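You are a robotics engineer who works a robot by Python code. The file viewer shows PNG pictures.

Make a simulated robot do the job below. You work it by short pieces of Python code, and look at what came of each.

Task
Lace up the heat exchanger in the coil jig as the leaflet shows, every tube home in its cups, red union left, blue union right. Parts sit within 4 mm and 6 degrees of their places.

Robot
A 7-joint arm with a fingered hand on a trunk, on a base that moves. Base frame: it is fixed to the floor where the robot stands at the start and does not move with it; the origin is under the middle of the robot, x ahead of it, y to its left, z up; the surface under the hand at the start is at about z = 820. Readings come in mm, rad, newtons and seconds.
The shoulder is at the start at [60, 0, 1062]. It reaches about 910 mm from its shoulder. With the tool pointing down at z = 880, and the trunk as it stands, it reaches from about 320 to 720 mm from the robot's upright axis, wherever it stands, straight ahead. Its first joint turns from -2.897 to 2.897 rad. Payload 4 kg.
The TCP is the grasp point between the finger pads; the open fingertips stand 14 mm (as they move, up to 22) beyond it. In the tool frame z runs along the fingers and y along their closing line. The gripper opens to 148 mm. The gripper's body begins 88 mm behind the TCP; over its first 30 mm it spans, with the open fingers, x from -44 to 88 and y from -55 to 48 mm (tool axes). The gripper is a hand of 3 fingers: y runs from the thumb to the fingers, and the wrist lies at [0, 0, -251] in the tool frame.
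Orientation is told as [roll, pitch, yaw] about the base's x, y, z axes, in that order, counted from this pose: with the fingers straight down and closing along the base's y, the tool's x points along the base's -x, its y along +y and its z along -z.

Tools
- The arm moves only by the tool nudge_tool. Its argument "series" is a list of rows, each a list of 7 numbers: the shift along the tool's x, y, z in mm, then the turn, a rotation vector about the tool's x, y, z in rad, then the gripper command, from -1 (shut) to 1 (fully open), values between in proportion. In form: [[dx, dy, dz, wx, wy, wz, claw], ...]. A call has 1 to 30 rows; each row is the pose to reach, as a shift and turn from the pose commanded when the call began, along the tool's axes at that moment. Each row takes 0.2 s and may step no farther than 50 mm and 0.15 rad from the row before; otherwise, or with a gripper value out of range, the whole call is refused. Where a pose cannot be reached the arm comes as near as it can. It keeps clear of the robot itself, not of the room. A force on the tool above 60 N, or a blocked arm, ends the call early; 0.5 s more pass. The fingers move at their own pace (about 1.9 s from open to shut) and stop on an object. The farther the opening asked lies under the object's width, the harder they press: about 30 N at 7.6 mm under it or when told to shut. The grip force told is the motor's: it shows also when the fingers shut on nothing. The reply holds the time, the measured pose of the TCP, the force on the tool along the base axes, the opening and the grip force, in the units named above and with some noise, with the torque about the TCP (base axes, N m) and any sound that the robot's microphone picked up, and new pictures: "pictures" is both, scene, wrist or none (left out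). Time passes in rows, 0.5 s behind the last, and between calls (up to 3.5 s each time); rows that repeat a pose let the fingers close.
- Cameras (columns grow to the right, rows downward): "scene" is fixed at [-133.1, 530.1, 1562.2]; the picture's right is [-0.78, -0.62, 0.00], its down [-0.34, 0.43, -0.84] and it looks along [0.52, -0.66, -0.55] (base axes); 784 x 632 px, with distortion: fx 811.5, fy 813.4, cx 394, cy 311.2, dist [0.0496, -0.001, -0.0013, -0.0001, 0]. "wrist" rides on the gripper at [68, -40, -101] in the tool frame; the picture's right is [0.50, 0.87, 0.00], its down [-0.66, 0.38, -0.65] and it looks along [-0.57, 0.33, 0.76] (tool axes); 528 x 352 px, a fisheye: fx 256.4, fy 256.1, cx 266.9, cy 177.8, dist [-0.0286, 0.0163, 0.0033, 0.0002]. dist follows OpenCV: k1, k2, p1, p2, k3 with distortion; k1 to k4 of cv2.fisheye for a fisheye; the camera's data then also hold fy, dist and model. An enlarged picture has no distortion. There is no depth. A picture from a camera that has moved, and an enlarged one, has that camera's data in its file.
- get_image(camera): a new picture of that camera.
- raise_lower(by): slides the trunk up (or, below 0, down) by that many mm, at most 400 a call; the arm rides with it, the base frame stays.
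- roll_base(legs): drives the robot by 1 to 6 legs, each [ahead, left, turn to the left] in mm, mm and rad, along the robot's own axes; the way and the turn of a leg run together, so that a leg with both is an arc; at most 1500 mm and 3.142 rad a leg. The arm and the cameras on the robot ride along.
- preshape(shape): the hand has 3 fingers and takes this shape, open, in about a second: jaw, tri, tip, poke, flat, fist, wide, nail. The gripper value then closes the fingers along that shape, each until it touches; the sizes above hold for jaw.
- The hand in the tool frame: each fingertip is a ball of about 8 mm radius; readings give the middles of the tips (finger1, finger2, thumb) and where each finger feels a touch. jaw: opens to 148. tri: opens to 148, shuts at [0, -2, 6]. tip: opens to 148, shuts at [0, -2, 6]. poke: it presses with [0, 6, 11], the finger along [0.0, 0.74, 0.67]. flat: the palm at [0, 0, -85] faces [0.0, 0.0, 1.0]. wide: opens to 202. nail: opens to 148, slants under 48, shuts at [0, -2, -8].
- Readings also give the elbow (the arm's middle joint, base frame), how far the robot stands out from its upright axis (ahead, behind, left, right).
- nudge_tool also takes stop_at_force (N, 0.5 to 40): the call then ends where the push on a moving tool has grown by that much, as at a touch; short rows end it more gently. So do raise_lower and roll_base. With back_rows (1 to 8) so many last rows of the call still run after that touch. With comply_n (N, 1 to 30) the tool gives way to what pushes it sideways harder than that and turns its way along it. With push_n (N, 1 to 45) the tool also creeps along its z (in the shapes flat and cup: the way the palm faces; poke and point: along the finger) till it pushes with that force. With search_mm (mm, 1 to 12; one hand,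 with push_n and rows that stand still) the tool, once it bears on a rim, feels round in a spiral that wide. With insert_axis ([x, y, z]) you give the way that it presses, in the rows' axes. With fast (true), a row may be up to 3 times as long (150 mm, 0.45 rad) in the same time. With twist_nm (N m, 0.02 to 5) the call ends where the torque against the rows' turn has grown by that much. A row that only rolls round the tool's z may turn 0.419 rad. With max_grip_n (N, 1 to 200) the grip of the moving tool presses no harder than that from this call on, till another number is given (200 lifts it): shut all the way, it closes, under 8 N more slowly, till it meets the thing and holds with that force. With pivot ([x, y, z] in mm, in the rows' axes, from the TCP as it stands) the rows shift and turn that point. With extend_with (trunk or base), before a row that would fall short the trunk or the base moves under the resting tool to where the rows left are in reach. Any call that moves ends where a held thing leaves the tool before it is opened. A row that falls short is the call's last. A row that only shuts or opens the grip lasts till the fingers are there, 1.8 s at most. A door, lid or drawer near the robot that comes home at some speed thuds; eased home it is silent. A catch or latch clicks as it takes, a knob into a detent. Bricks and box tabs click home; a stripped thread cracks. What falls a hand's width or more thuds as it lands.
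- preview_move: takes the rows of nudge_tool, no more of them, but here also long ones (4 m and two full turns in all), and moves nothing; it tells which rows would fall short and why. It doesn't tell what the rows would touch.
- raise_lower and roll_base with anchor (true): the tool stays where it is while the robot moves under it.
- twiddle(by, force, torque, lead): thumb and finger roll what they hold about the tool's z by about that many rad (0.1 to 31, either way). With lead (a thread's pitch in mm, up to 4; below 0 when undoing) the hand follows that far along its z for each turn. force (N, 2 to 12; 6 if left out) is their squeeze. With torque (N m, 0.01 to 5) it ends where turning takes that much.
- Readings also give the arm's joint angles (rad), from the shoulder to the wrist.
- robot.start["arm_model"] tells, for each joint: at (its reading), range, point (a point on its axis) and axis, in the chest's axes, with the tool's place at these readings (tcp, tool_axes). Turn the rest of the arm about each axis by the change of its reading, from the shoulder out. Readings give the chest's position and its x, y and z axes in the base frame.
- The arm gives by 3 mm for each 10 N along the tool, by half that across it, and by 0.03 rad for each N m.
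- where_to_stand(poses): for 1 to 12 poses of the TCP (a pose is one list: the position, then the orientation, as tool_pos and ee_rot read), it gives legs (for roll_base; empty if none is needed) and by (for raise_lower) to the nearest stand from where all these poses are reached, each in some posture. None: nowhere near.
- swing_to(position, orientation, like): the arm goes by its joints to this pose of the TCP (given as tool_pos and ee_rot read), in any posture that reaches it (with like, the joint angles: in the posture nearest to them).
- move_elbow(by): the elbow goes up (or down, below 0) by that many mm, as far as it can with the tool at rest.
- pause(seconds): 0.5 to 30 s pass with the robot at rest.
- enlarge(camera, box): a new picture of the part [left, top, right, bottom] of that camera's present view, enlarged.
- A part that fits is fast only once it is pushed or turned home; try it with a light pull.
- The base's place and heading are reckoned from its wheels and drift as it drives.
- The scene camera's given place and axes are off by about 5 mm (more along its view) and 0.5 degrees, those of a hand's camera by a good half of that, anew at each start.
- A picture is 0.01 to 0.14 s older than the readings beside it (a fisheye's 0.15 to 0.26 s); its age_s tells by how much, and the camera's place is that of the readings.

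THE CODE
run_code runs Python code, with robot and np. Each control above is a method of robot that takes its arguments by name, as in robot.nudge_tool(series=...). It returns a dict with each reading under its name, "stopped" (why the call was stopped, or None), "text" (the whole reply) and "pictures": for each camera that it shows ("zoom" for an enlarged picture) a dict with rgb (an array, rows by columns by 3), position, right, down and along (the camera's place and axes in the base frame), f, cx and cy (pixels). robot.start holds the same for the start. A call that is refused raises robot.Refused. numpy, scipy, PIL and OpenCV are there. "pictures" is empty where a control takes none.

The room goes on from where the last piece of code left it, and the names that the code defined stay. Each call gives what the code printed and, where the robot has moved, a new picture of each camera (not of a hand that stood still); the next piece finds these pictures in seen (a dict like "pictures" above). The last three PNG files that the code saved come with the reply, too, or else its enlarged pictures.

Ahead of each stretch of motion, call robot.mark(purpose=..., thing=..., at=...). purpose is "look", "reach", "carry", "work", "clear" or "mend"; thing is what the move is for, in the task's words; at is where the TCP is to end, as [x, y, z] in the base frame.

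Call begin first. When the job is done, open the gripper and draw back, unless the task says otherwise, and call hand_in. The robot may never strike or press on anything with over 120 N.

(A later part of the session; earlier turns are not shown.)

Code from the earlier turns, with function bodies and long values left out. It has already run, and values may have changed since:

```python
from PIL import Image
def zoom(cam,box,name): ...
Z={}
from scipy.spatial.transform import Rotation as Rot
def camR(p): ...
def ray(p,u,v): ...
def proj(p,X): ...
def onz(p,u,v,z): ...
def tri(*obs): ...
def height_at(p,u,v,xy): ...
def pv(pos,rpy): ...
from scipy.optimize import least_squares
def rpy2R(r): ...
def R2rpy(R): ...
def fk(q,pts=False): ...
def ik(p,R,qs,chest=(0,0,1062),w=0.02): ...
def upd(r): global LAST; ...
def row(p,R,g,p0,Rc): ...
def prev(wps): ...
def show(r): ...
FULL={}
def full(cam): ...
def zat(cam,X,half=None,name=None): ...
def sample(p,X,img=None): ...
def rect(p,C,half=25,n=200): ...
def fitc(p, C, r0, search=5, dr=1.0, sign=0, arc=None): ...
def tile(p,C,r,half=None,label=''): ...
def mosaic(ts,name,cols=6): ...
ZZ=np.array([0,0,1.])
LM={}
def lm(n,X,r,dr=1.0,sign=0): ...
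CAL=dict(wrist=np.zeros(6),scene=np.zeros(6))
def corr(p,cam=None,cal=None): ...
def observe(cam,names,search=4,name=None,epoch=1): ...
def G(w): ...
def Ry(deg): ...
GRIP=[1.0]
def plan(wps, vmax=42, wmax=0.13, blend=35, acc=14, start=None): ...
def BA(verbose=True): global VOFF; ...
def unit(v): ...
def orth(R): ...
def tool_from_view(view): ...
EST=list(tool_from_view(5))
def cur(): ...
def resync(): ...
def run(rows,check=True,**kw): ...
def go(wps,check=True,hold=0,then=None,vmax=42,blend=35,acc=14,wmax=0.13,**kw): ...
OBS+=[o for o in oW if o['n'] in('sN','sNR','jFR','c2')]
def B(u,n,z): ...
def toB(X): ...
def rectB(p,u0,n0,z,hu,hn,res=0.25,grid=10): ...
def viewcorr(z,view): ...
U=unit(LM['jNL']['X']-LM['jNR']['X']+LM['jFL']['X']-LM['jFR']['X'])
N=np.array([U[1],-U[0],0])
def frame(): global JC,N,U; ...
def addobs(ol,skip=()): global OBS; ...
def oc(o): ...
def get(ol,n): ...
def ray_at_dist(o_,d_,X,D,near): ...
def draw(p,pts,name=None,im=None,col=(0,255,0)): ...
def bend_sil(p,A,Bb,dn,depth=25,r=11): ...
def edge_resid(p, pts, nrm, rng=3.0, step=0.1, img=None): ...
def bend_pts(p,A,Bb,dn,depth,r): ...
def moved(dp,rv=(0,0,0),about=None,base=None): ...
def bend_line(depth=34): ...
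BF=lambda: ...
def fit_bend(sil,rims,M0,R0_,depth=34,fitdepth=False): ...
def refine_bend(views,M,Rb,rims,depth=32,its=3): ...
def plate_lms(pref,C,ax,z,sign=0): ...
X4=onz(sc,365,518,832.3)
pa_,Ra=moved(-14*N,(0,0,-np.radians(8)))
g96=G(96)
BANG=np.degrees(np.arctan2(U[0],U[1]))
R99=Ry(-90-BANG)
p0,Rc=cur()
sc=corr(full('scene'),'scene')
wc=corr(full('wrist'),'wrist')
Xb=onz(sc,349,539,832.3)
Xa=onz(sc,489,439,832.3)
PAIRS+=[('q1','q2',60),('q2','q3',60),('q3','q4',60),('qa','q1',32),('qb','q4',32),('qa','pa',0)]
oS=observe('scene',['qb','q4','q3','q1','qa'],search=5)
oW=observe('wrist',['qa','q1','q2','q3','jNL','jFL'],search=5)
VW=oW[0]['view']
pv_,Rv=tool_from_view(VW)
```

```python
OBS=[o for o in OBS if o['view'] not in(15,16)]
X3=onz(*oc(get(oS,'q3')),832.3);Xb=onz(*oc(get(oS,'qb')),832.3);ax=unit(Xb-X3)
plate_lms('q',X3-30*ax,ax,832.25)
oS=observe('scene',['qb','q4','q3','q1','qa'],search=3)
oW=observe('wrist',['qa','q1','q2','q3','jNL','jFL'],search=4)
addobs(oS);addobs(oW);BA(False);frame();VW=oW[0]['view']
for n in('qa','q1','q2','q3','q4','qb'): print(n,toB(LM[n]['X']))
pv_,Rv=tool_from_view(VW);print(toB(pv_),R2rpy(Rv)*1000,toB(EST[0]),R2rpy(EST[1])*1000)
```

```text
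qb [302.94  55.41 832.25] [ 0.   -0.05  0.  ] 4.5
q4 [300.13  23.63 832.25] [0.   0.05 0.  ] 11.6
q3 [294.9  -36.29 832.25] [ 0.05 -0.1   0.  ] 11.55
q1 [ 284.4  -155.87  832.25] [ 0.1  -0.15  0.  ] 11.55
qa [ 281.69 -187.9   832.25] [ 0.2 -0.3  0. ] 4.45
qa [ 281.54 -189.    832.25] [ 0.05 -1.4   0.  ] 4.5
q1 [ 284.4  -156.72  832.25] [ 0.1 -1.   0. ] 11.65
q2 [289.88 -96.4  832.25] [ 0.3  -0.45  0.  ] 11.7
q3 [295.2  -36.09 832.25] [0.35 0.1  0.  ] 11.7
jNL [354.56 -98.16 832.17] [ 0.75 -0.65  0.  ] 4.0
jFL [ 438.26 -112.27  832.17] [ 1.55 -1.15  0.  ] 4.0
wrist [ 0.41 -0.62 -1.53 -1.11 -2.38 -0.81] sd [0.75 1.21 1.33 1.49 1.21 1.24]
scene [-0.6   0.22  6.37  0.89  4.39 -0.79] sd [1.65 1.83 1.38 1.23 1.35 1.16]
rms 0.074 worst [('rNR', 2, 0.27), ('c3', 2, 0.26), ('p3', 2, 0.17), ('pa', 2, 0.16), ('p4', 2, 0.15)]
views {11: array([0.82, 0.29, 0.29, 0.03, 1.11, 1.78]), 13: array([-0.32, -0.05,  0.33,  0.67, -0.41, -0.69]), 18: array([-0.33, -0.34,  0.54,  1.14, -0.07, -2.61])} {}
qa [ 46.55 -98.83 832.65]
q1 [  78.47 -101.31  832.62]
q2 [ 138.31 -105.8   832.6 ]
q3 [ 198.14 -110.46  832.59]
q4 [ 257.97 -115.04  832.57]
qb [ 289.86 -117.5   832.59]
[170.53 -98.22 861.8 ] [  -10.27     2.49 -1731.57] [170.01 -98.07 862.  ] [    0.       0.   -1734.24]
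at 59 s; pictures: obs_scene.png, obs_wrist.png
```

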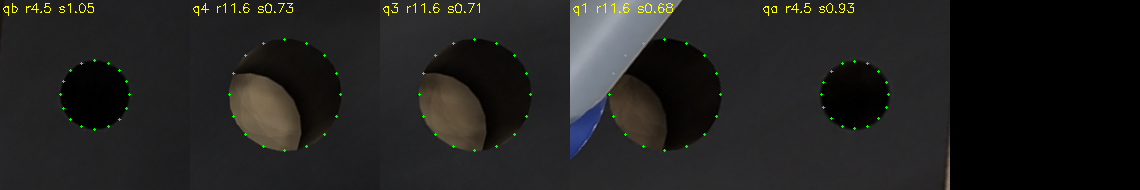

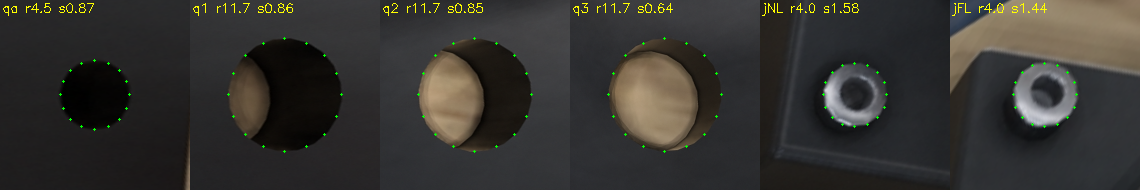

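```python
EST[0],EST[1]=pv_,Rv
C=(LM['qa']['X']+LM['qb']['X'])/2;ax=unit((LM['qb']['X']-LM['qa']['X'])*[1,1,0]);an=np.array([ax[1],-ax[0],0])
Rq=Ry(-90-np.degrees(np.arctan2(ax[0],ax[1])))
tgt=C+11.3*an;tgt[2]=835.9
r=go([(tgt+[0,0,16],Rq,G(94)),(tgt,Rq,G(94))],vmax=10,wmax=0.05,acc=5,blend=4,hold=1,then=[-1,-1,-1,-1],max_grip_n=30)
print(r['fingertips'],r.get('touch'))
```

```text
{'stopped': None, 't': 62.4, 'tool_pos': [301.8, -65.9, 836.0], 'ee_rot': [0.004, -0.006, -1.661], 'wrist_force': [-0.5, -1.1, 1.0], 'moment': [-0.02, -0.01, 0.01], 'finger_gap': 61.8, 'grip_force': 0.2, 'joint angles': [-0.618, 0.344, -0.164, 2.386, 0.119, 0.417, 0.445], 'elbow': [146.6, -126.3, 1367.5], 'chest position': [-35.1, -206.2, 1062.6]}
[[35.0, 19.7, 6.0], [-28.9, 18.0, 7.0], [0.1, -43.4, 6.6]] [None, [-28.6, 11.7, 6.8], [0.5, -35.6, 7.2]]
at 62 s; pictures: scene, wrist
```

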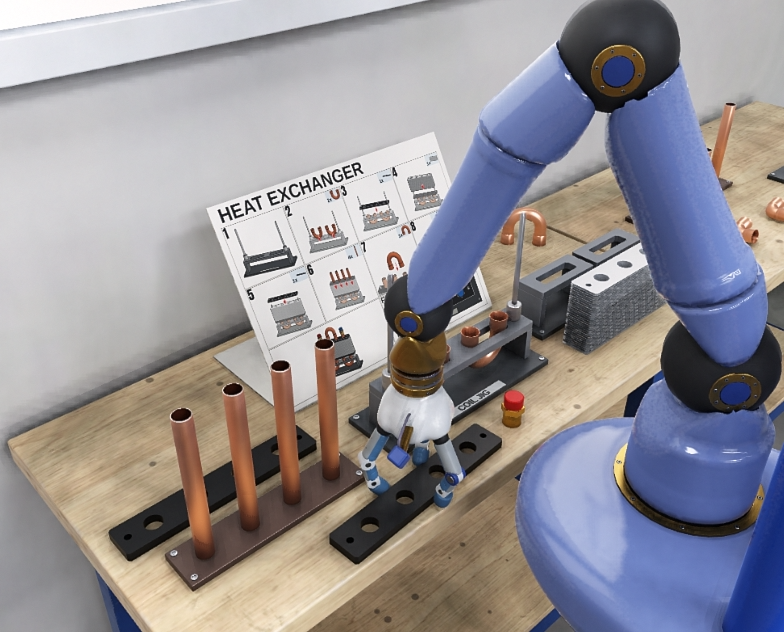

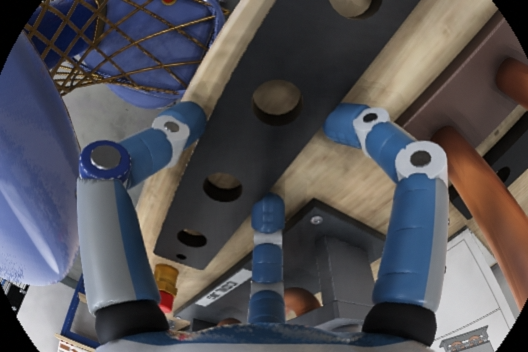

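```python
r=upd(robot.pause(seconds=0.5));show(r)
print(r['fingertips'],r.get('touch'))
full('wrist');full('scene');zat('wrist',[B(165,-100,830)],half=110,name='w1');zat('scene',[B(168,-105,840)],name='s1');
```

```text
{'stopped': None, 't': 62.9, 'tool_pos': [301.7, -65.8, 835.6], 'ee_rot': [0.004, -0.006, -1.661], 'wrist_force': [0.3, 0.0, 0.2], 'moment': [0.0, 0.0, -0.05], 'finger_gap': 55.0, 'grip_force': 29.2, 'joint angles': [-0.618, 0.346, -0.164, 2.386, 0.119, 0.417, 0.445], 'elbow': [148.1, -123.9, 1366.9], 'chest position': [-35.1, -206.1, 1062.6]}
[[18.8, 16.7, 2.2], [-15.7, 16.8, 2.3], [0.3, -41.1, 6.8]] [[19.6, 10.5, 2.9], [-16.3, 11.6, 3.9], [0.8, -36.8, 6.3]]
at 63 s; pictures: scene, wrist, w1.png, s1.png
```

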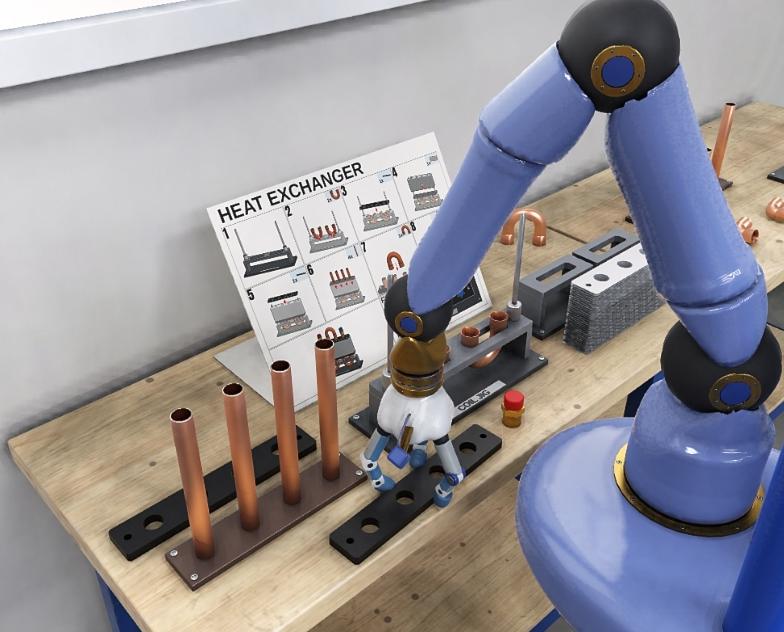

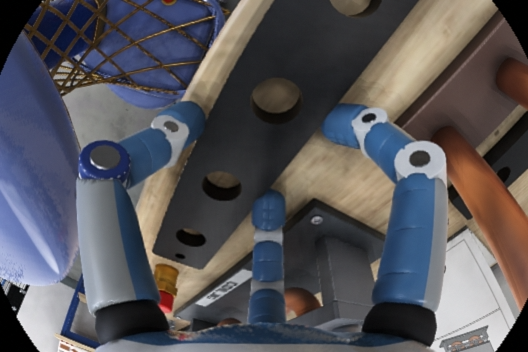

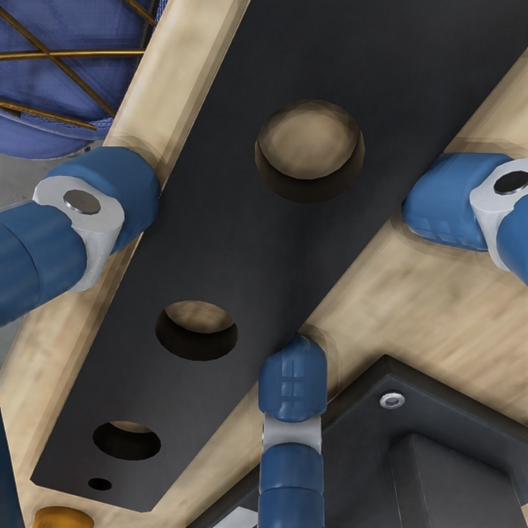

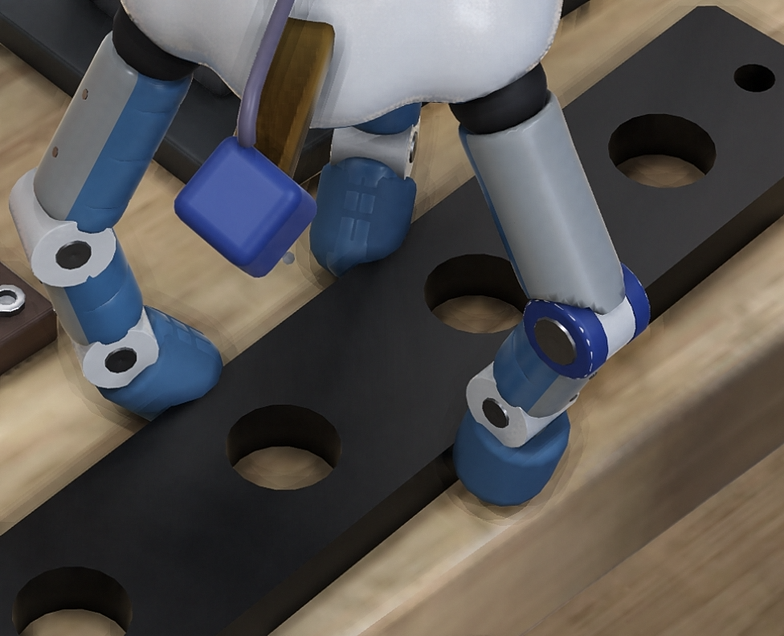

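```python
r=upd(robot.pause(seconds=0.5));show(r)
print(r['fingertips'],r.get('touch'))
full('wrist');full('scene');zat('wrist',[B(165,-100,830)],half=110,name='w1');zat('scene',[B(168,-105,840)],name='s1');
```

```text
{'stopped': None, 't': 63.4, 'tool_pos': [301.7, -65.8, 835.6], 'ee_rot': [0.004, -0.006, -1.661], 'wrist_force': [0.5, -0.3, 0.0], 'moment': [-0.02, 0.0, 0.0], 'finger_gap': 49.2, 'grip_force': 30.0, 'joint angles': [-0.618, 0.346, -0.164, 2.386, 0.119, 0.415, 0.445], 'elbow': [148.1, -123.9, 1366.9], 'chest position': [-35.1, -206.1, 1062.6]}
[[10.1, 14.5, 0.2], [-3.6, 15.8, -0.2], [0.3, -41.1, 6.8]] [[9.5, 10.2, 4.2], [-3.4, 12.0, 4.5], [1.0, -36.8, 6.4]]
at 63 s; pictures: scene, wrist, w1.png, s1.png
```

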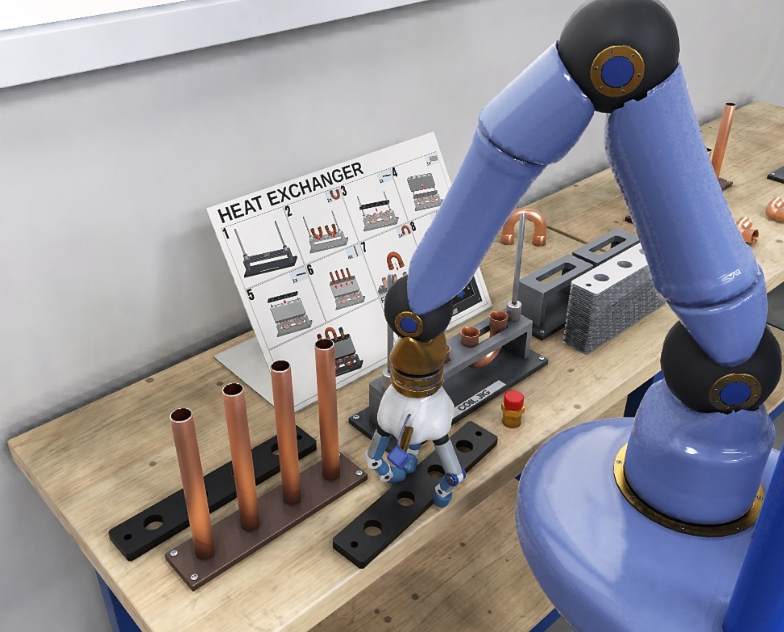

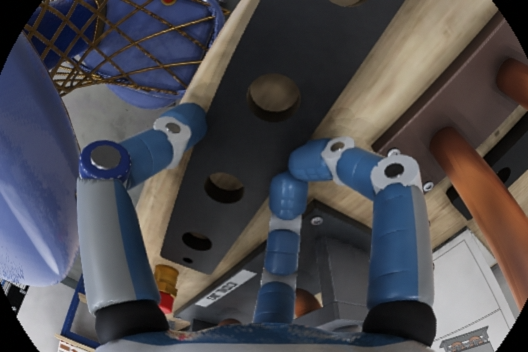

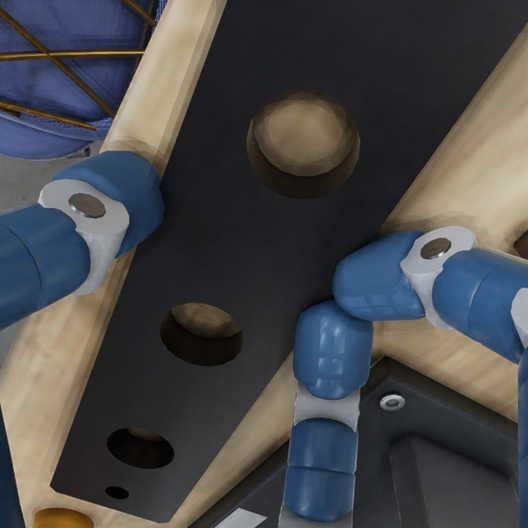

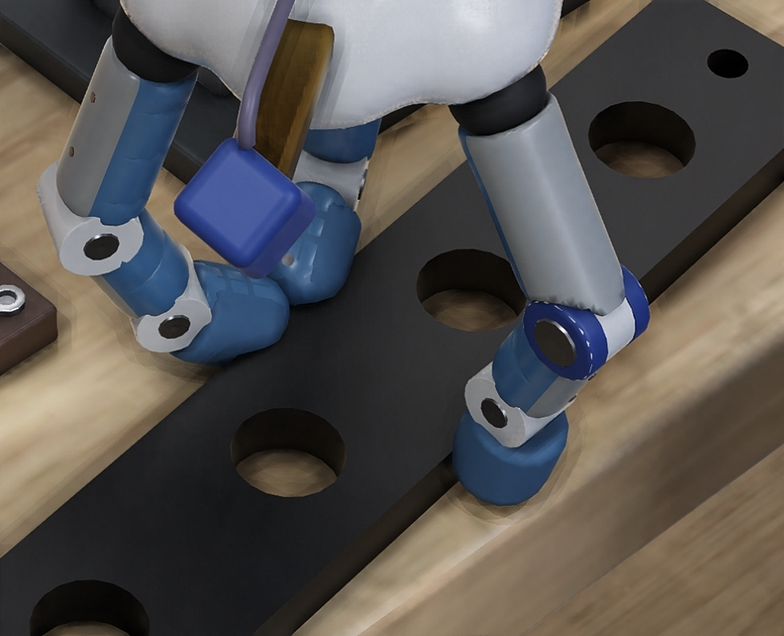

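```python
r=run([[0,0,0,0,0,0,G(90)]]*2,check=False)
print(r['fingertips'],r.get('touch'))
def fit_plate(cam,C,ax,z,names,search=3,view_from=None):
    plate_lms('h_',C,ax,z); ol=observe(cam,['h_'+n for n in names],search=search)
    cal=(lambda o: corr(o['p'],cam))
    S=dict(a=-122,b=122);S.update({'1':-90,'2':-30,'3':30,'4':90})
    s=np.array([S[o['n'][2]] for o in ol]);X=np.array([onz(cal(o),*o['uv'],z) for o in ol])
    A=np.stack([np.ones_like(s),s],1);co=np.linalg.lstsq(A,X,rcond=None)[0]
    print('res',(X-A@co)[:,:2].ravel(),'scale',np.linalg.norm(co[1]));return co[0],unit(co[1]),ol
sc=corr(full('scene'),'scene')
zq=corr(zat('scene',[B(168,-105,835)],half=110,name='s1'))
```

```text
{'stopped': None, 't': 65.2, 'tool_pos': [301.7, -65.8, 835.9], 'ee_rot': [0.004, -0.006, -1.661], 'wrist_force': [0.6, -0.2, 0.4], 'moment': [0.04, 0.02, 0.02], 'finger_gap': 90.6, 'grip_force': 0.0, 'joint angles': [-0.618, 0.344, -0.164, 2.386, 0.119, 0.417, 0.445], 'elbow': [148.5, -123.2, 1369.2], 'chest position': [-35.1, -206.2, 1062.6]}
[[45.6, 26.4, 6.0], [-45.9, 25.7, 5.7], [-0.1, -53.5, 6.2]] None
at 65 s; pictures: scene, wrist, s1.png
```

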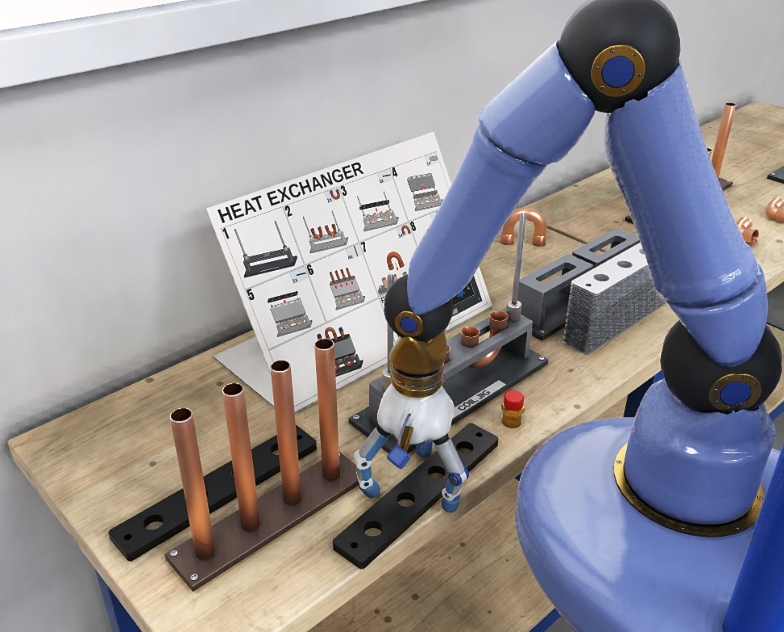

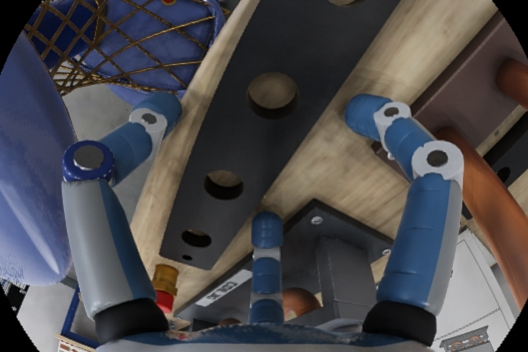

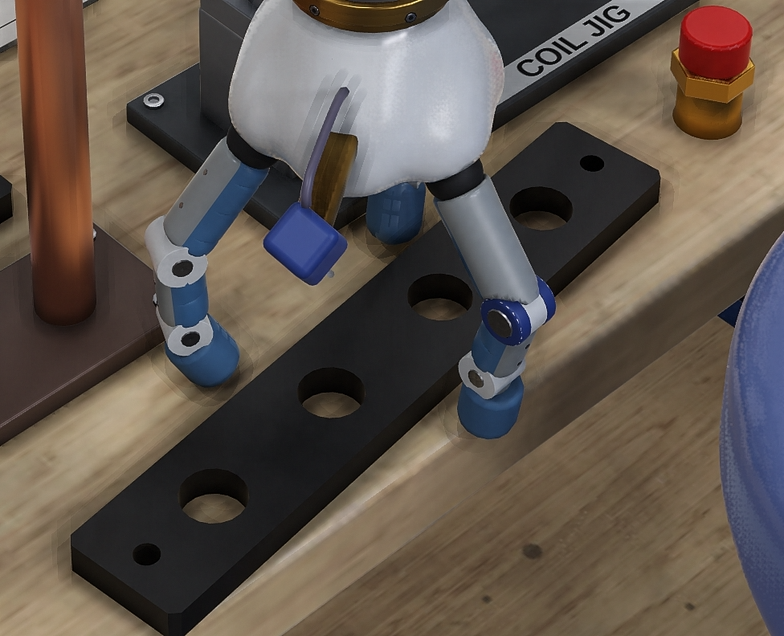

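```python
Xa=onz(zq,591,163,832.6);Xb=onz(zq,146,554,832.6)
C,ax,ol=fit_plate('scene',(Xa+Xb)/2,unit(Xb-Xa),832.6,'a1234b')
print(toB(C),np.degrees(np.arctan2(ax@N,ax@U)))
an=np.array([ax[1],-ax[0],0])
resync()
Rq=Rot.from_rotvec(0.015*ax).as_matrix()@Ry(-90-np.degrees(np.arctan2(ax[0],ax[1])))
print('tool y',Rq[:,1])
tgt=C+11.0*an;tgt[2]=835.5
print(toB(tgt),toB(EST[0]))
r=go([(tgt,Rq,G(86))],vmax=6,wmax=0.04,acc=4,then=[G(50)]*6,max_grip_n=8)
print(r['fingertips'],r.get('touch'))
```

```text
h_a [ 284.92 -184.68  832.6 ] [-0.25 -0.05  0.  ] 4.45
h_1 [ 286.11 -152.8   832.6 ] [-0.25 -0.15  0.  ] 11.55
h_2 [288.4  -92.74 832.6 ] [-0.2  -0.05  0.  ] 11.55
h_3 [290.63 -32.78 832.6 ] [-0.2  -0.05  0.  ] 11.55
h_4 [292.87  27.22 832.6 ] [-0.2  0.   0. ] 11.6
h_b [294.11  59.25 832.6 ] [-0.15  0.05  0.  ] 4.5
res [ 0.    0.06 -0.01 -0.06  0.02  0.01 -0.   -0.02 -0.02 -0.01  0.02  0.03] scale 1.0005507255427144
[ 170.7  -111.04  832.6 ] -7.238233849057883
tool y [ 1.   -0.04 -0.01]
[ 172.08 -100.13  835.5 ] [169.68 -98.51 835.9 ]
{'stopped': None, 't': 68.2, 'tool_pos': [302.1, -64.2, 835.7], 'ee_rot': [-0.014, 0.003, -1.608], 'wrist_force': [1.0, -0.5, 0.6], 'moment': [-0.02, -0.02, -0.06], 'finger_gap': 61.0, 'grip_force': 8.1, 'joint angles': [-0.583, 0.351, -0.131, 2.374, 0.129, 0.433, 0.377], 'elbow': [150.2, -125.6, 1365.7], 'chest position': [-35.1, -206.1, 1062.6]}
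[[29.9, 18.1, 4.5], [-31.3, 18.2, 4.2], [-0.5, -41.1, 5.7]] [[30.2, 13.1, 5.0], [-30.7, 13.5, 5.0], [0.1, -35.6, 5.5]]
at 68 s; pictures: scene, wrist, obs_scene.png
```

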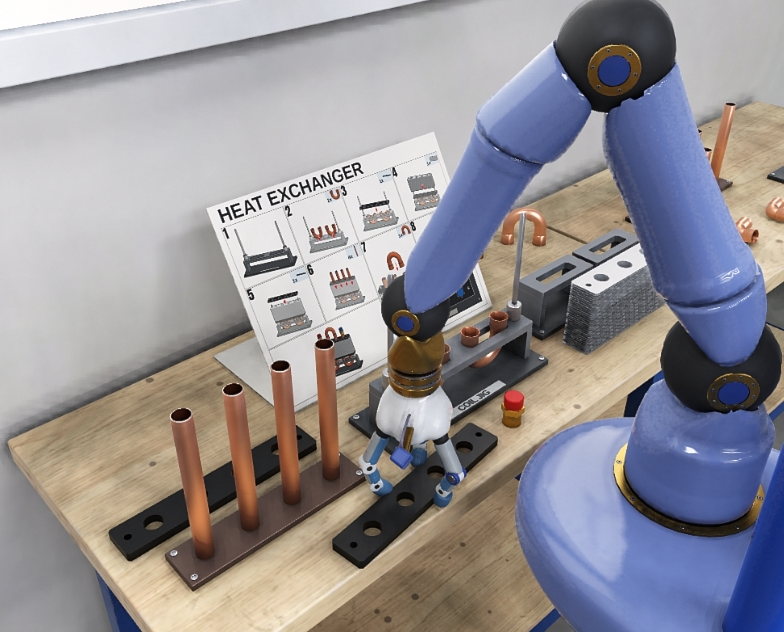

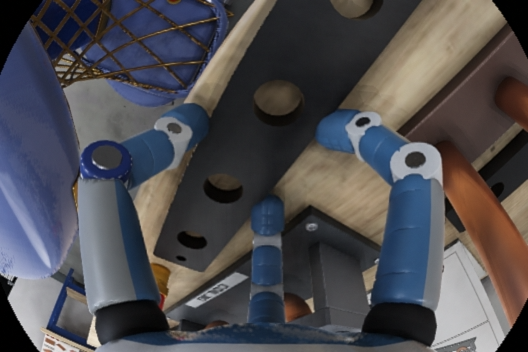

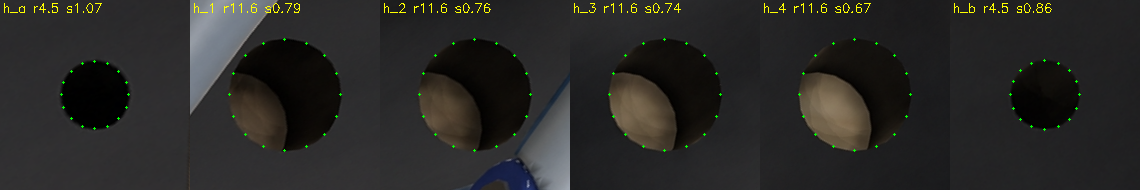

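```python
p0,Rc=cur()
robot.mark(purpose='carry',thing='lower end plate',at=list(B(0,11,935)))
r=go([(p0+[0,0,15],Rc,GRIP[0])],vmax=6,acc=3,hold=3)
print(r['fingertips'],r.get('touch'),r.get('mean force'))
full('scene');zat('scene',[B(168,-105,845)],half=110,name='s1');
```

```text
{'stopped': None, 't': 69.9, 'tool_pos': [302.6, -64.6, 850.1], 'ee_rot': [-0.014, 0.003, -1.608], 'wrist_force': [-0.4, -0.1, -2.0], 'moment': [0.0, -0.02, 0.0], 'finger_gap': 59.1, 'grip_force': 7.6, 'joint angles': [-0.593, 0.307, -0.143, 2.368, 0.112, 0.483, 0.393], 'elbow': [140.5, -133.0, 1372.4], 'chest position': [-35.1, -206.1, 1062.6]}
[[27.7, 19.4, 5.2], [-28.0, 18.0, 4.4], [-0.5, -41.1, 5.7]] [[27.7, 13.4, 5.0], [-28.4, 13.1, 4.5], [0.6, -35.4, 5.8]] [-0.05, -0.14, -1.65]
at 70 s; pictures: scene, wrist, s1.png
```

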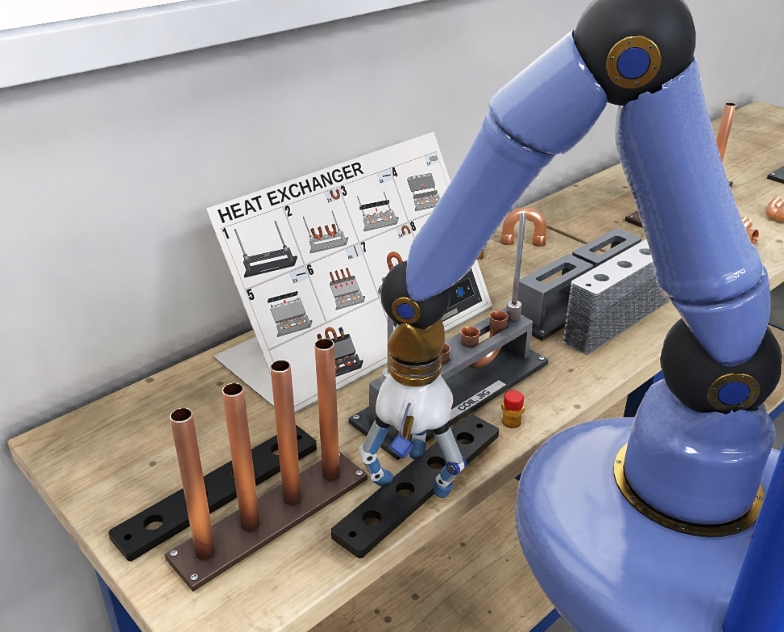

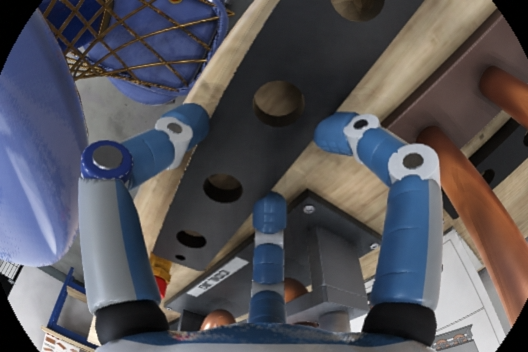

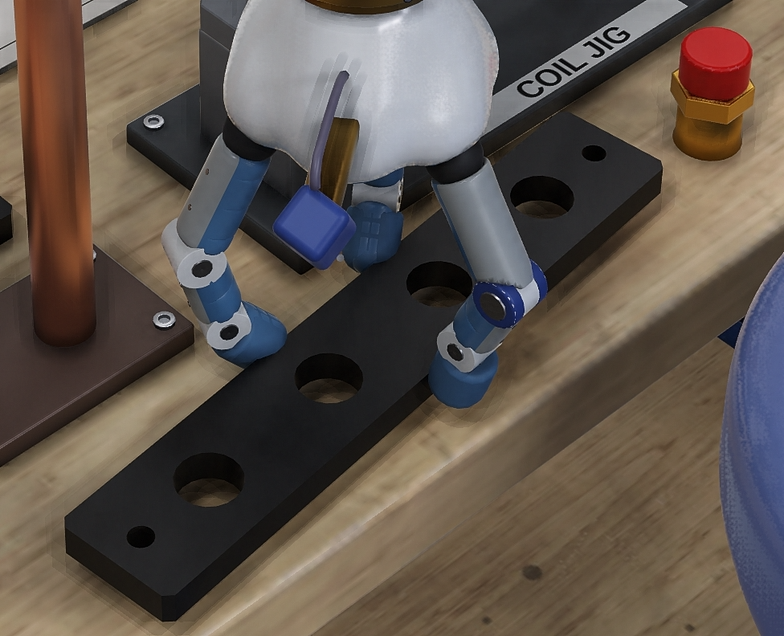

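```python
p0,Rc=cur();g=GRIP[0]
Rj=Rot.from_rotvec([0,0,np.arctan2(ax@N,ax@U)]).as_matrix()@Rc
print(R2rpy(Rj))
r=go([(B(165,-100,920),Rc,g),(B(40,-95,1088),Rj,g),(B(0,11,1108),Rj,g),(B(0,11,1090),Rj,g)],vmax=34,acc=8,blend=25,hold=2)
print(r['fingertips'],r.get('touch'),r.get('mean force'))
```

```text
[-0.02  0.   -1.73]
{'stopped': None, 't': 73.8, 'tool_pos': [382.9, -252.5, 1089.6], 'ee_rot': [-0.018, 0.004, -1.736], 'wrist_force': [-0.6, -0.7, -1.6], 'moment': [0.0, 0.0, 0.0], 'finger_gap': 59.6, 'grip_force': 8.3, 'joint angles': [-0.335, 0.033, -0.485, 1.833, 0.023, 1.299, 0.007], 'elbow': [70.0, -208.1, 1397.4], 'chest position': [-35.1, -206.2, 1062.6]}
[[27.8, 17.3, 5.1], [-28.8, 16.7, 4.6], [-0.5, -41.1, 5.7]] [[27.9, 11.9, 4.9], [-28.8, 11.9, 4.6], [-0.2, -35.7, 5.9]] [0.39, 0.0, -1.78]
at 74 s; pictures: scene, wrist
```

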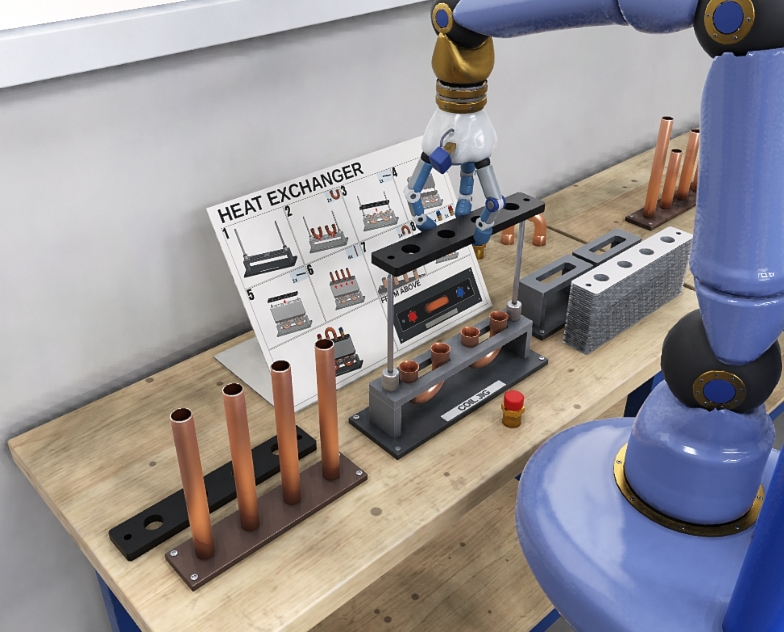

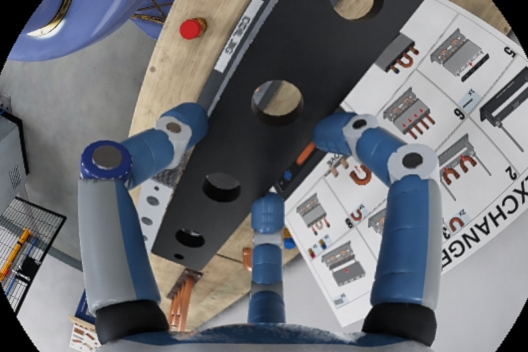

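```python
SH=dict(a=-122,b=122);SH.update({'1':-90,'2':-30,'3':30,'4':90})
def cam_with(o,V):
    return corr(o['p'],o['cam'],CAL[o['cam']]+(np.r_[V[:3],V[3:]/1000] if o['cam']=='wrist' else 0))
def rayerr(p,uv,X):
    o,d=ray(p,*uv);D=X-o;return D-d*(D@d)
def fit_bar(ol,C0,ax0):
    an0=np.array([ax0[1],-ax0[0],0])
    def un(x): return C0+x[:3],unit(ax0+(x[3]*an0+x[4]*ZZ)/1000),x[5:]
    def res(x):
        C,ax_,V=un(x);out=[V[:3]/0.8,V[3:]/2.2]
        for o in ol:
            X=C+SH[o['n'][2]]*ax_ if o['n'].startswith('h_') else LM[o['n']]['X']
            out.append(rayerr(cam_with(o,V),o['uv'],X)/((0.07+0.0002*o['dist']*(1.3 if o['cam']=='wrist' else 0.2))/o['w']))
        return np.concatenate(out)
    r=least_squares(res,np.zeros(11),loss='soft_l1',f_scale=2);C,ax_,V=un(r.x)
    sd=np.sqrt(np.diag(np.linalg.inv(r.jac.T@r.jac)))
    print('err/sig',[(o['n'],o['cam'][0],round(float(e),1)) for o,e in zip(ol,np.linalg.norm(r.fun[6:].reshape(-1,3),axis=1))],'\nV',V,'sd',sd[:5])
    print('C',toB(C),'a',toB(C-122*ax_),'b',toB(C+122*ax_));return C,ax_,V
plate_lms('h_',B(0,0,0),U,1086.5)
oS=observe('scene',['h_a','h_1','h_3','h_4','h_b'],search=6)
oW=observe('wrist',['h_a','h_1','h_2','h_3','red','F2','F3'],search=5)
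zs=corr(zat('scene',[B(0,0,1070)],half=100));im=draw(zs,[B(s*122+du,0,z) for s in(1,-1) for z in (1067,1060,1040,1020) for du in(0,)]);Image.fromarray(im).save('s1.png')
```

```text
h_a [ 348.54 -369.95 1086.5 ] [-2.75 -0.3   0.  ] 4.4
h_1 [ 354.16 -338.83 1086.5 ] [-2.35 -0.75  0.  ] 11.3
h_3 [ 376.5  -222.49 1086.5 ] [ 0.4 -2.8  0. ] 11.5
h_4 [ 387.59 -163.89 1086.5 ] [ 1.7 -3.4  0. ] 11.5
h_b [ 393.41 -132.67 1086.5 ] [ 2.3  -3.75  0.  ] 4.45
h_a [ 349.19 -368.9  1086.5 ] [-2.1   0.75  0.  ] 4.35
h_1 [ 354.81 -338.03 1086.5 ] [-1.7   0.05  0.  ] 11.4
h_2 [ 365.36 -280.03 1086.5 ] [-0.95 -1.15  0.  ] 11.5
h_3 [ 375.95 -221.44 1086.5 ] [-0.15 -1.75  0.  ] 11.6
red [ 271.21 -246.43  865.02] [-0.75  1.1   0.  ] 12.25
F2 [ 268.68 -557.1   930.79] [-0.05  1.2   0.  ] 11.35
F3 [ 259.23 -616.21  930.77] [0.15 1.3  0.  ] 11.05
at 74 s; pictures: obs_scene.png, obs_wrist.png, s1.png
```

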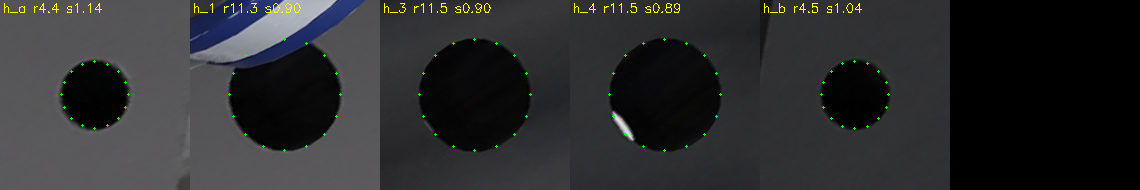

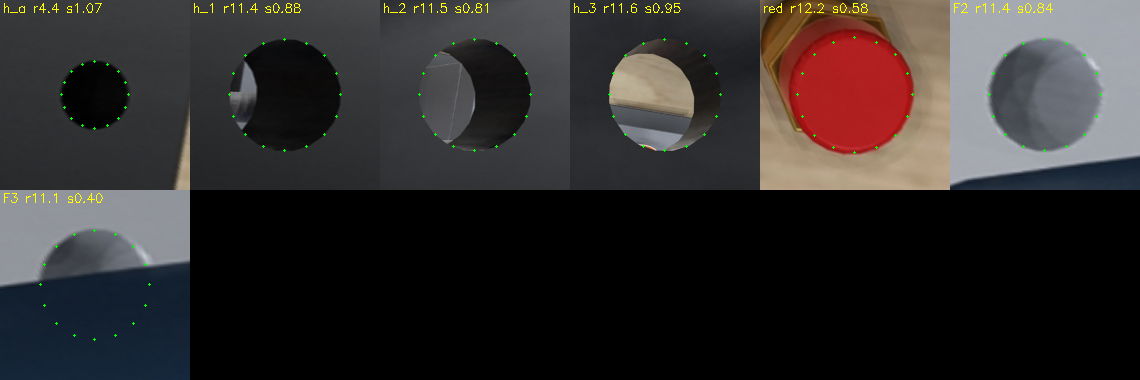

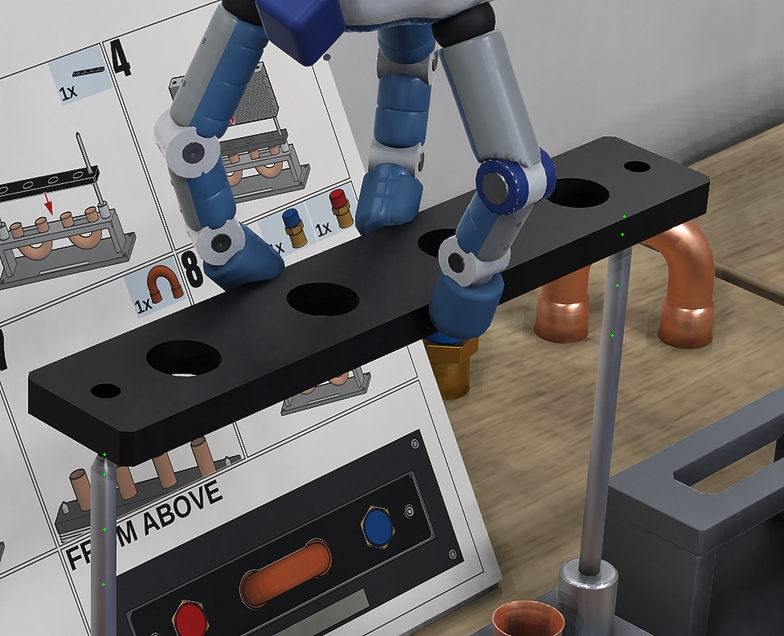

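```python
get(oW,'red')['w']=0.3
ol=oS+[o for o in oW if o['n']!='F3']
C,ax,V=fit_bar(ol,B(0,0,1086.5),U)
print(Z['d']['f'])
for zz,uv in ((corr(Z['d'],'scene'),(187,42)),(corr(Z['s1'],'scene'),(134,97))):
    o_,d_=ray(zz,*uv)
    for s in(122,-122):
        X=height_at(zz,*uv,B(s,0,0)[:2]);print(toB(X))
```

```text
err/sig [('h_a', 's', 0.9), ('h_1', 's', 0.9), ('h_3', 's', 0.6), ('h_4', 's', 0.5), ('h_b', 's', 0.4), ('h_a', 'w', 0.3), ('h_1', 'w', 0.3), ('h_2', 'w', 0.2), ('h_3', 'w', 0.1), ('red', 'w', 0.9), ('F2', 'w', 0.3)] 
V [ 0.03  0.54  0.26 -1.02 -0.05  0.74] sd [0.29 0.44 0.27 0.92 0.77]
C [  -2.32    0.12 1086.47] a [-124.3    -1.59 1085.58] b [ 119.67    1.82 1087.35]
2590.7
[ 121.79   -0.19 1067.12]
[ 11.83 121.21 970.93]
[  31.16 -117.93 1160.15]
[-121.98    0.03 1066.63]
at 74 s; pictures: none, as the robot has not moved
```

```python
def align(C,ax_,Ct):
    rv=np.cross(ax_,U);return moved(np.array(Ct)-C,rv,C)
pa_,Ra=align(C,ax,B(0,0,1084));g=GRIP[0]
r=go([(pa_,Ra,g),(pa_-[0,0,34],Ra,g)],vmax=4,wmax=0.02,acc=2,blend=1,stop_at_force=4)
print(r['fingertips'],r.get('touch'),r.get('mean force'))
full('scene');zat('scene',[B(0,0,1050)],half=100,name='s1');
```

```text
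{'stopped': None, 't': 76.7, 'tool_pos': [383.2, -250.5, 1052.3], 'ee_rot': [-0.014, -0.004, -1.721], 'wrist_force': [-0.2, -1.4, -1.0], 'moment': [-0.01, 0.01, 0.04], 'finger_gap': 59.6, 'grip_force': 8.0, 'joint angles': [-0.335, 0.061, -0.475, 1.922, 0.026, 1.182, 0.0], 'elbow': [79.6, -204.4, 1396.9], 'chest position': [-35.1, -206.4, 1062.6]}
[[27.8, 17.3, 5.1], [-28.8, 16.7, 4.6], [-0.5, -41.1, 5.7]] [[28.2, 12.3, 5.1], [-29.4, 11.4, 5.0], [-0.6, -36.0, 6.3]] None
at 77 s; pictures: scene, wrist, s1.png
```

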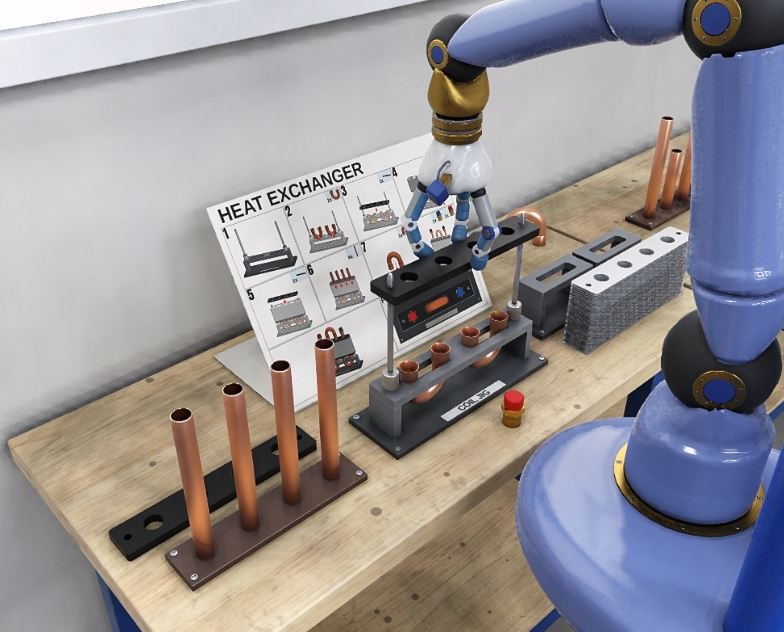

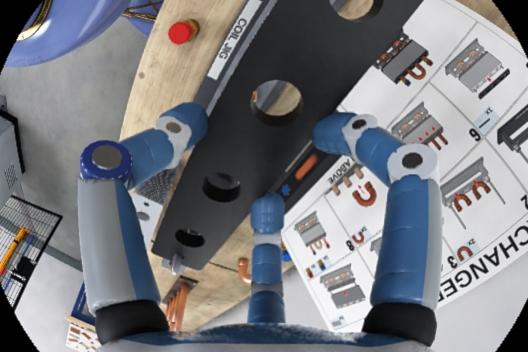

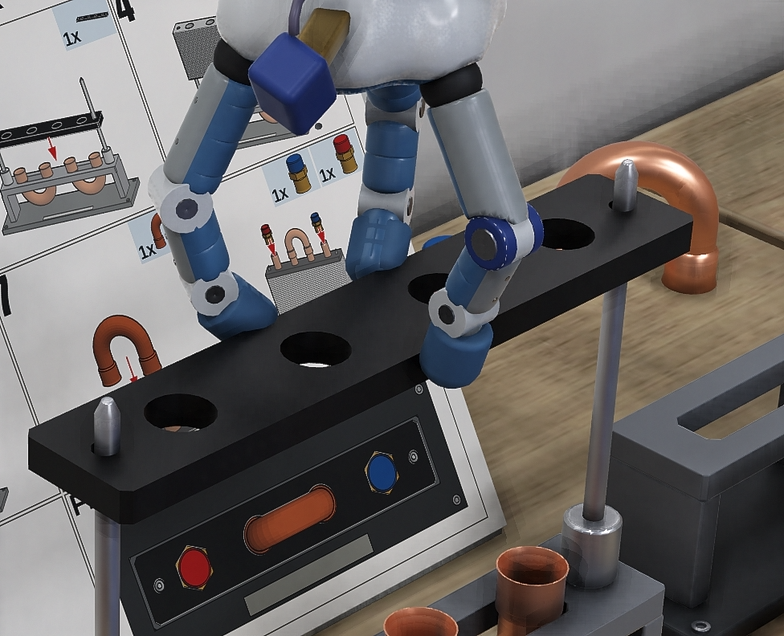

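```python
p0,Rc=cur();g=GRIP[0]
r=go([(p0-[0,0,122]-0.3*U,Rc,g)],vmax=5,acc=3,stop_at_force=4.5)
print(r['fingertips'],r.get('touch'),r.get('mean force'))
full('scene');zat('scene',[B(0,0,925)],half=100,name='s1');
```

```text
{'stopped': "stopped in row 26: the force on the tool changed by as much as was asked; the commanded pose now lies on the row's line, as far along as the tool got", 't': 82.4, 'tool_pos': [384.5, -250.8, 936.4], 'ee_rot': [-0.016, -0.003, -1.722], 'wrist_force': [0.4, 0.4, -0.9], 'moment': [0.04, 0.0, 0.0], 'finger_gap': 59.5, 'grip_force': 8.1, 'joint angles': [-0.337, 0.246, -0.513, 2.117, 0.157, 0.833, -0.12], 'elbow': [136.0, -184.5, 1381.6], 'chest position': [-36.3, -205.6, 1062.0]}

[[27.8, 17.3, 5.1], [-28.8, 16.7, 4.6], [-0.5, -41.1, 5.7]] [[27.6, 12.0, 4.8], [-28.8, 11.0, 4.7], [0.1, -36.4, 6.4]] None
at 82 s; pictures: scene, wrist, s1.png
```

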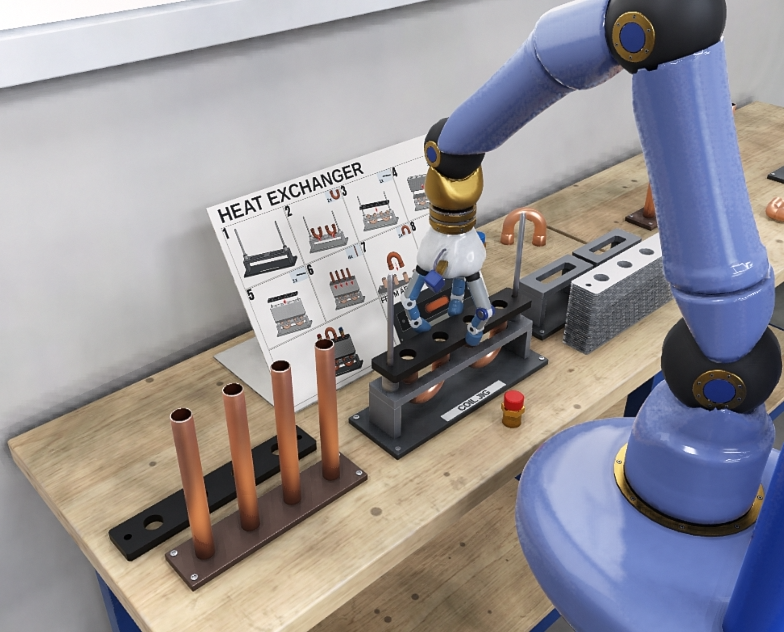

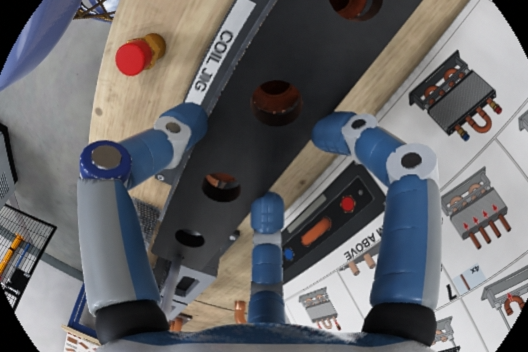

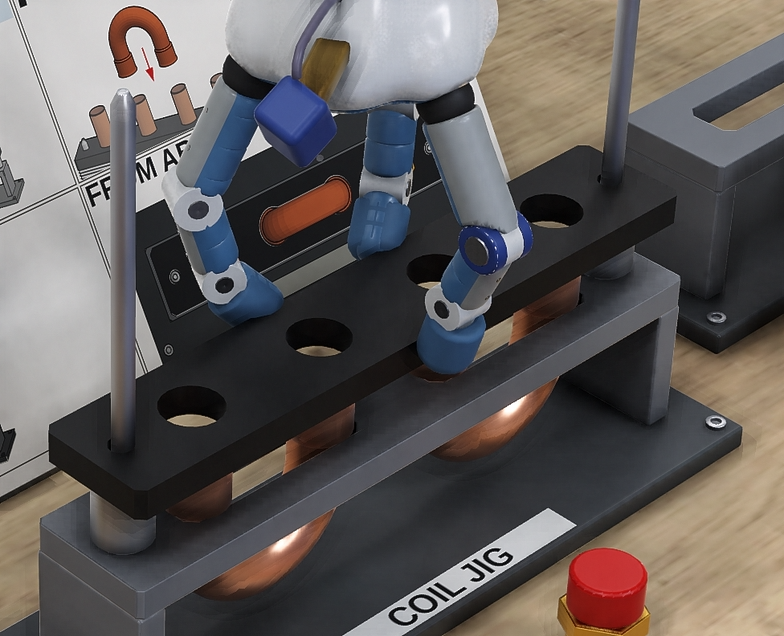

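```python
plate_lms('h_',B(0,0,0),U,932.5)
oS=observe('scene',['h_1','h_3','h_4'],search=4)
for o in oS: print(o['n'],toB(height_at(*oc(o),B(SH[o['n'][2]],0,0)[:2])))
zd=corr(Z['d'],'scene')
for z in (919,920,921): 
    c,r_,s=fitc(zd,B(122,0,z),10.5,3,1.0);print(z,toB(c),r_,s)
print(toB(height_at(zd,186,356,B(122,0,0)[:2])))
```

```text
h_1 [ 357.46 -337.88  932.5 ] [0.95 0.2  0.  ] 11.45
h_3 [ 376.95 -219.44  932.5 ] [0.85 0.25 0.  ] 11.6
h_4 [ 386.74 -160.14  932.5 ] [0.85 0.35 0.  ] 11.6
h_1 [-89.42   0.72 932.68]
h_3 [ 30.58   0.61 932.69]
h_4 [ 90.64   0.61 932.67]
919 [121.89   0.27 919.  ] 10.65 0.5074373329249011
920 [122.78  -0.79 920.  ] 10.55 0.5071968011800172
921 [123.64  -1.74 921.  ] 10.55 0.5077909282010208
[122.    -0.   919.71]
at 82 s; pictures: obs_scene.png
```

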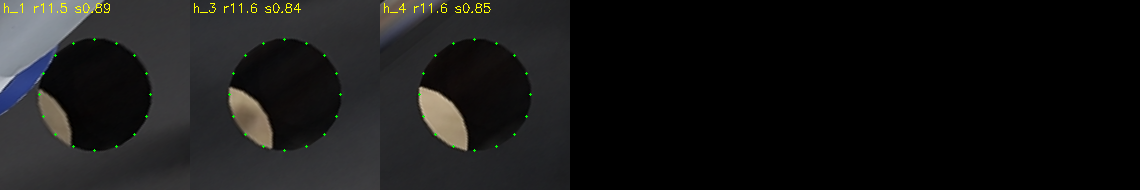

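```python
p0,Rc=cur()
robot.mark(purpose='clear',thing='lower end plate',at=list(p0+[0,0,40]))
r=run([[0,0,0,0,0,0,G(92)]],check=False)
BANG=np.degrees(np.arctan2(U[0],U[1]));R99=Ry(-90-BANG)
CF=(LM['Fa']['X']+LM['Fb']['X'])/2;axF=unit((LM['Fa']['X']-LM['Fb']['X'])*[1,1,0]);anF=np.array([axF[1],-axF[0],0])
RF=Ry(-90-np.degrees(np.arctan2(axF[0],axF[1])))
tgt=CF+11.2*anF;tgt[2]=918
robot.mark(purpose='reach',thing='fin pack',at=list(tgt))
r=go([(p0+[0,0,50],Rc,G(92)),(B(-15,-95,985),R99,G(92)),(B(-200,-95,985),R99,g96),(tgt+[0,0,65],RF,g96),(tgt+[0,0,32],RF,g96)],vmax=38,acc=10,blend=25,hold=2)
```

```text
{'stopped': None, 't': 83.7, 'tool_pos': [384.5, -250.7, 936.2], 'ee_rot': [-0.016, -0.003, -1.722], 'wrist_force': [0.1, 0.3, 0.0], 'moment': [-0.01, -0.02, 0.02], 'finger_gap': 92.1, 'grip_force': 0.0, 'joint angles': [-0.337, 0.246, -0.513, 2.117, 0.157, 0.833, -0.12], 'elbow': [136.0, -184.5, 1381.6], 'chest position': [-36.3, -205.6, 1062.1]}
{'stopped': None, 't': 87.9, 'tool_pos': [275.0, -590.4, 950.1], 'ee_rot': [0.0, -0.003, -1.728], 'wrist_force': [-0.1, -0.1, -0.7], 'moment': [0.02, 0.01, -0.01], 'finger_gap': 95.7, 'grip_force': 0.2, 'joint angles': [0.353, 0.574, -0.864, 1.745, 0.492, 1.054, -1.232], 'elbow': [203.8, -301.3, 1328.4], 'chest position': [-36.4, -205.8, 1061.7]}
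at 88 s; pictures: scene, wrist
```

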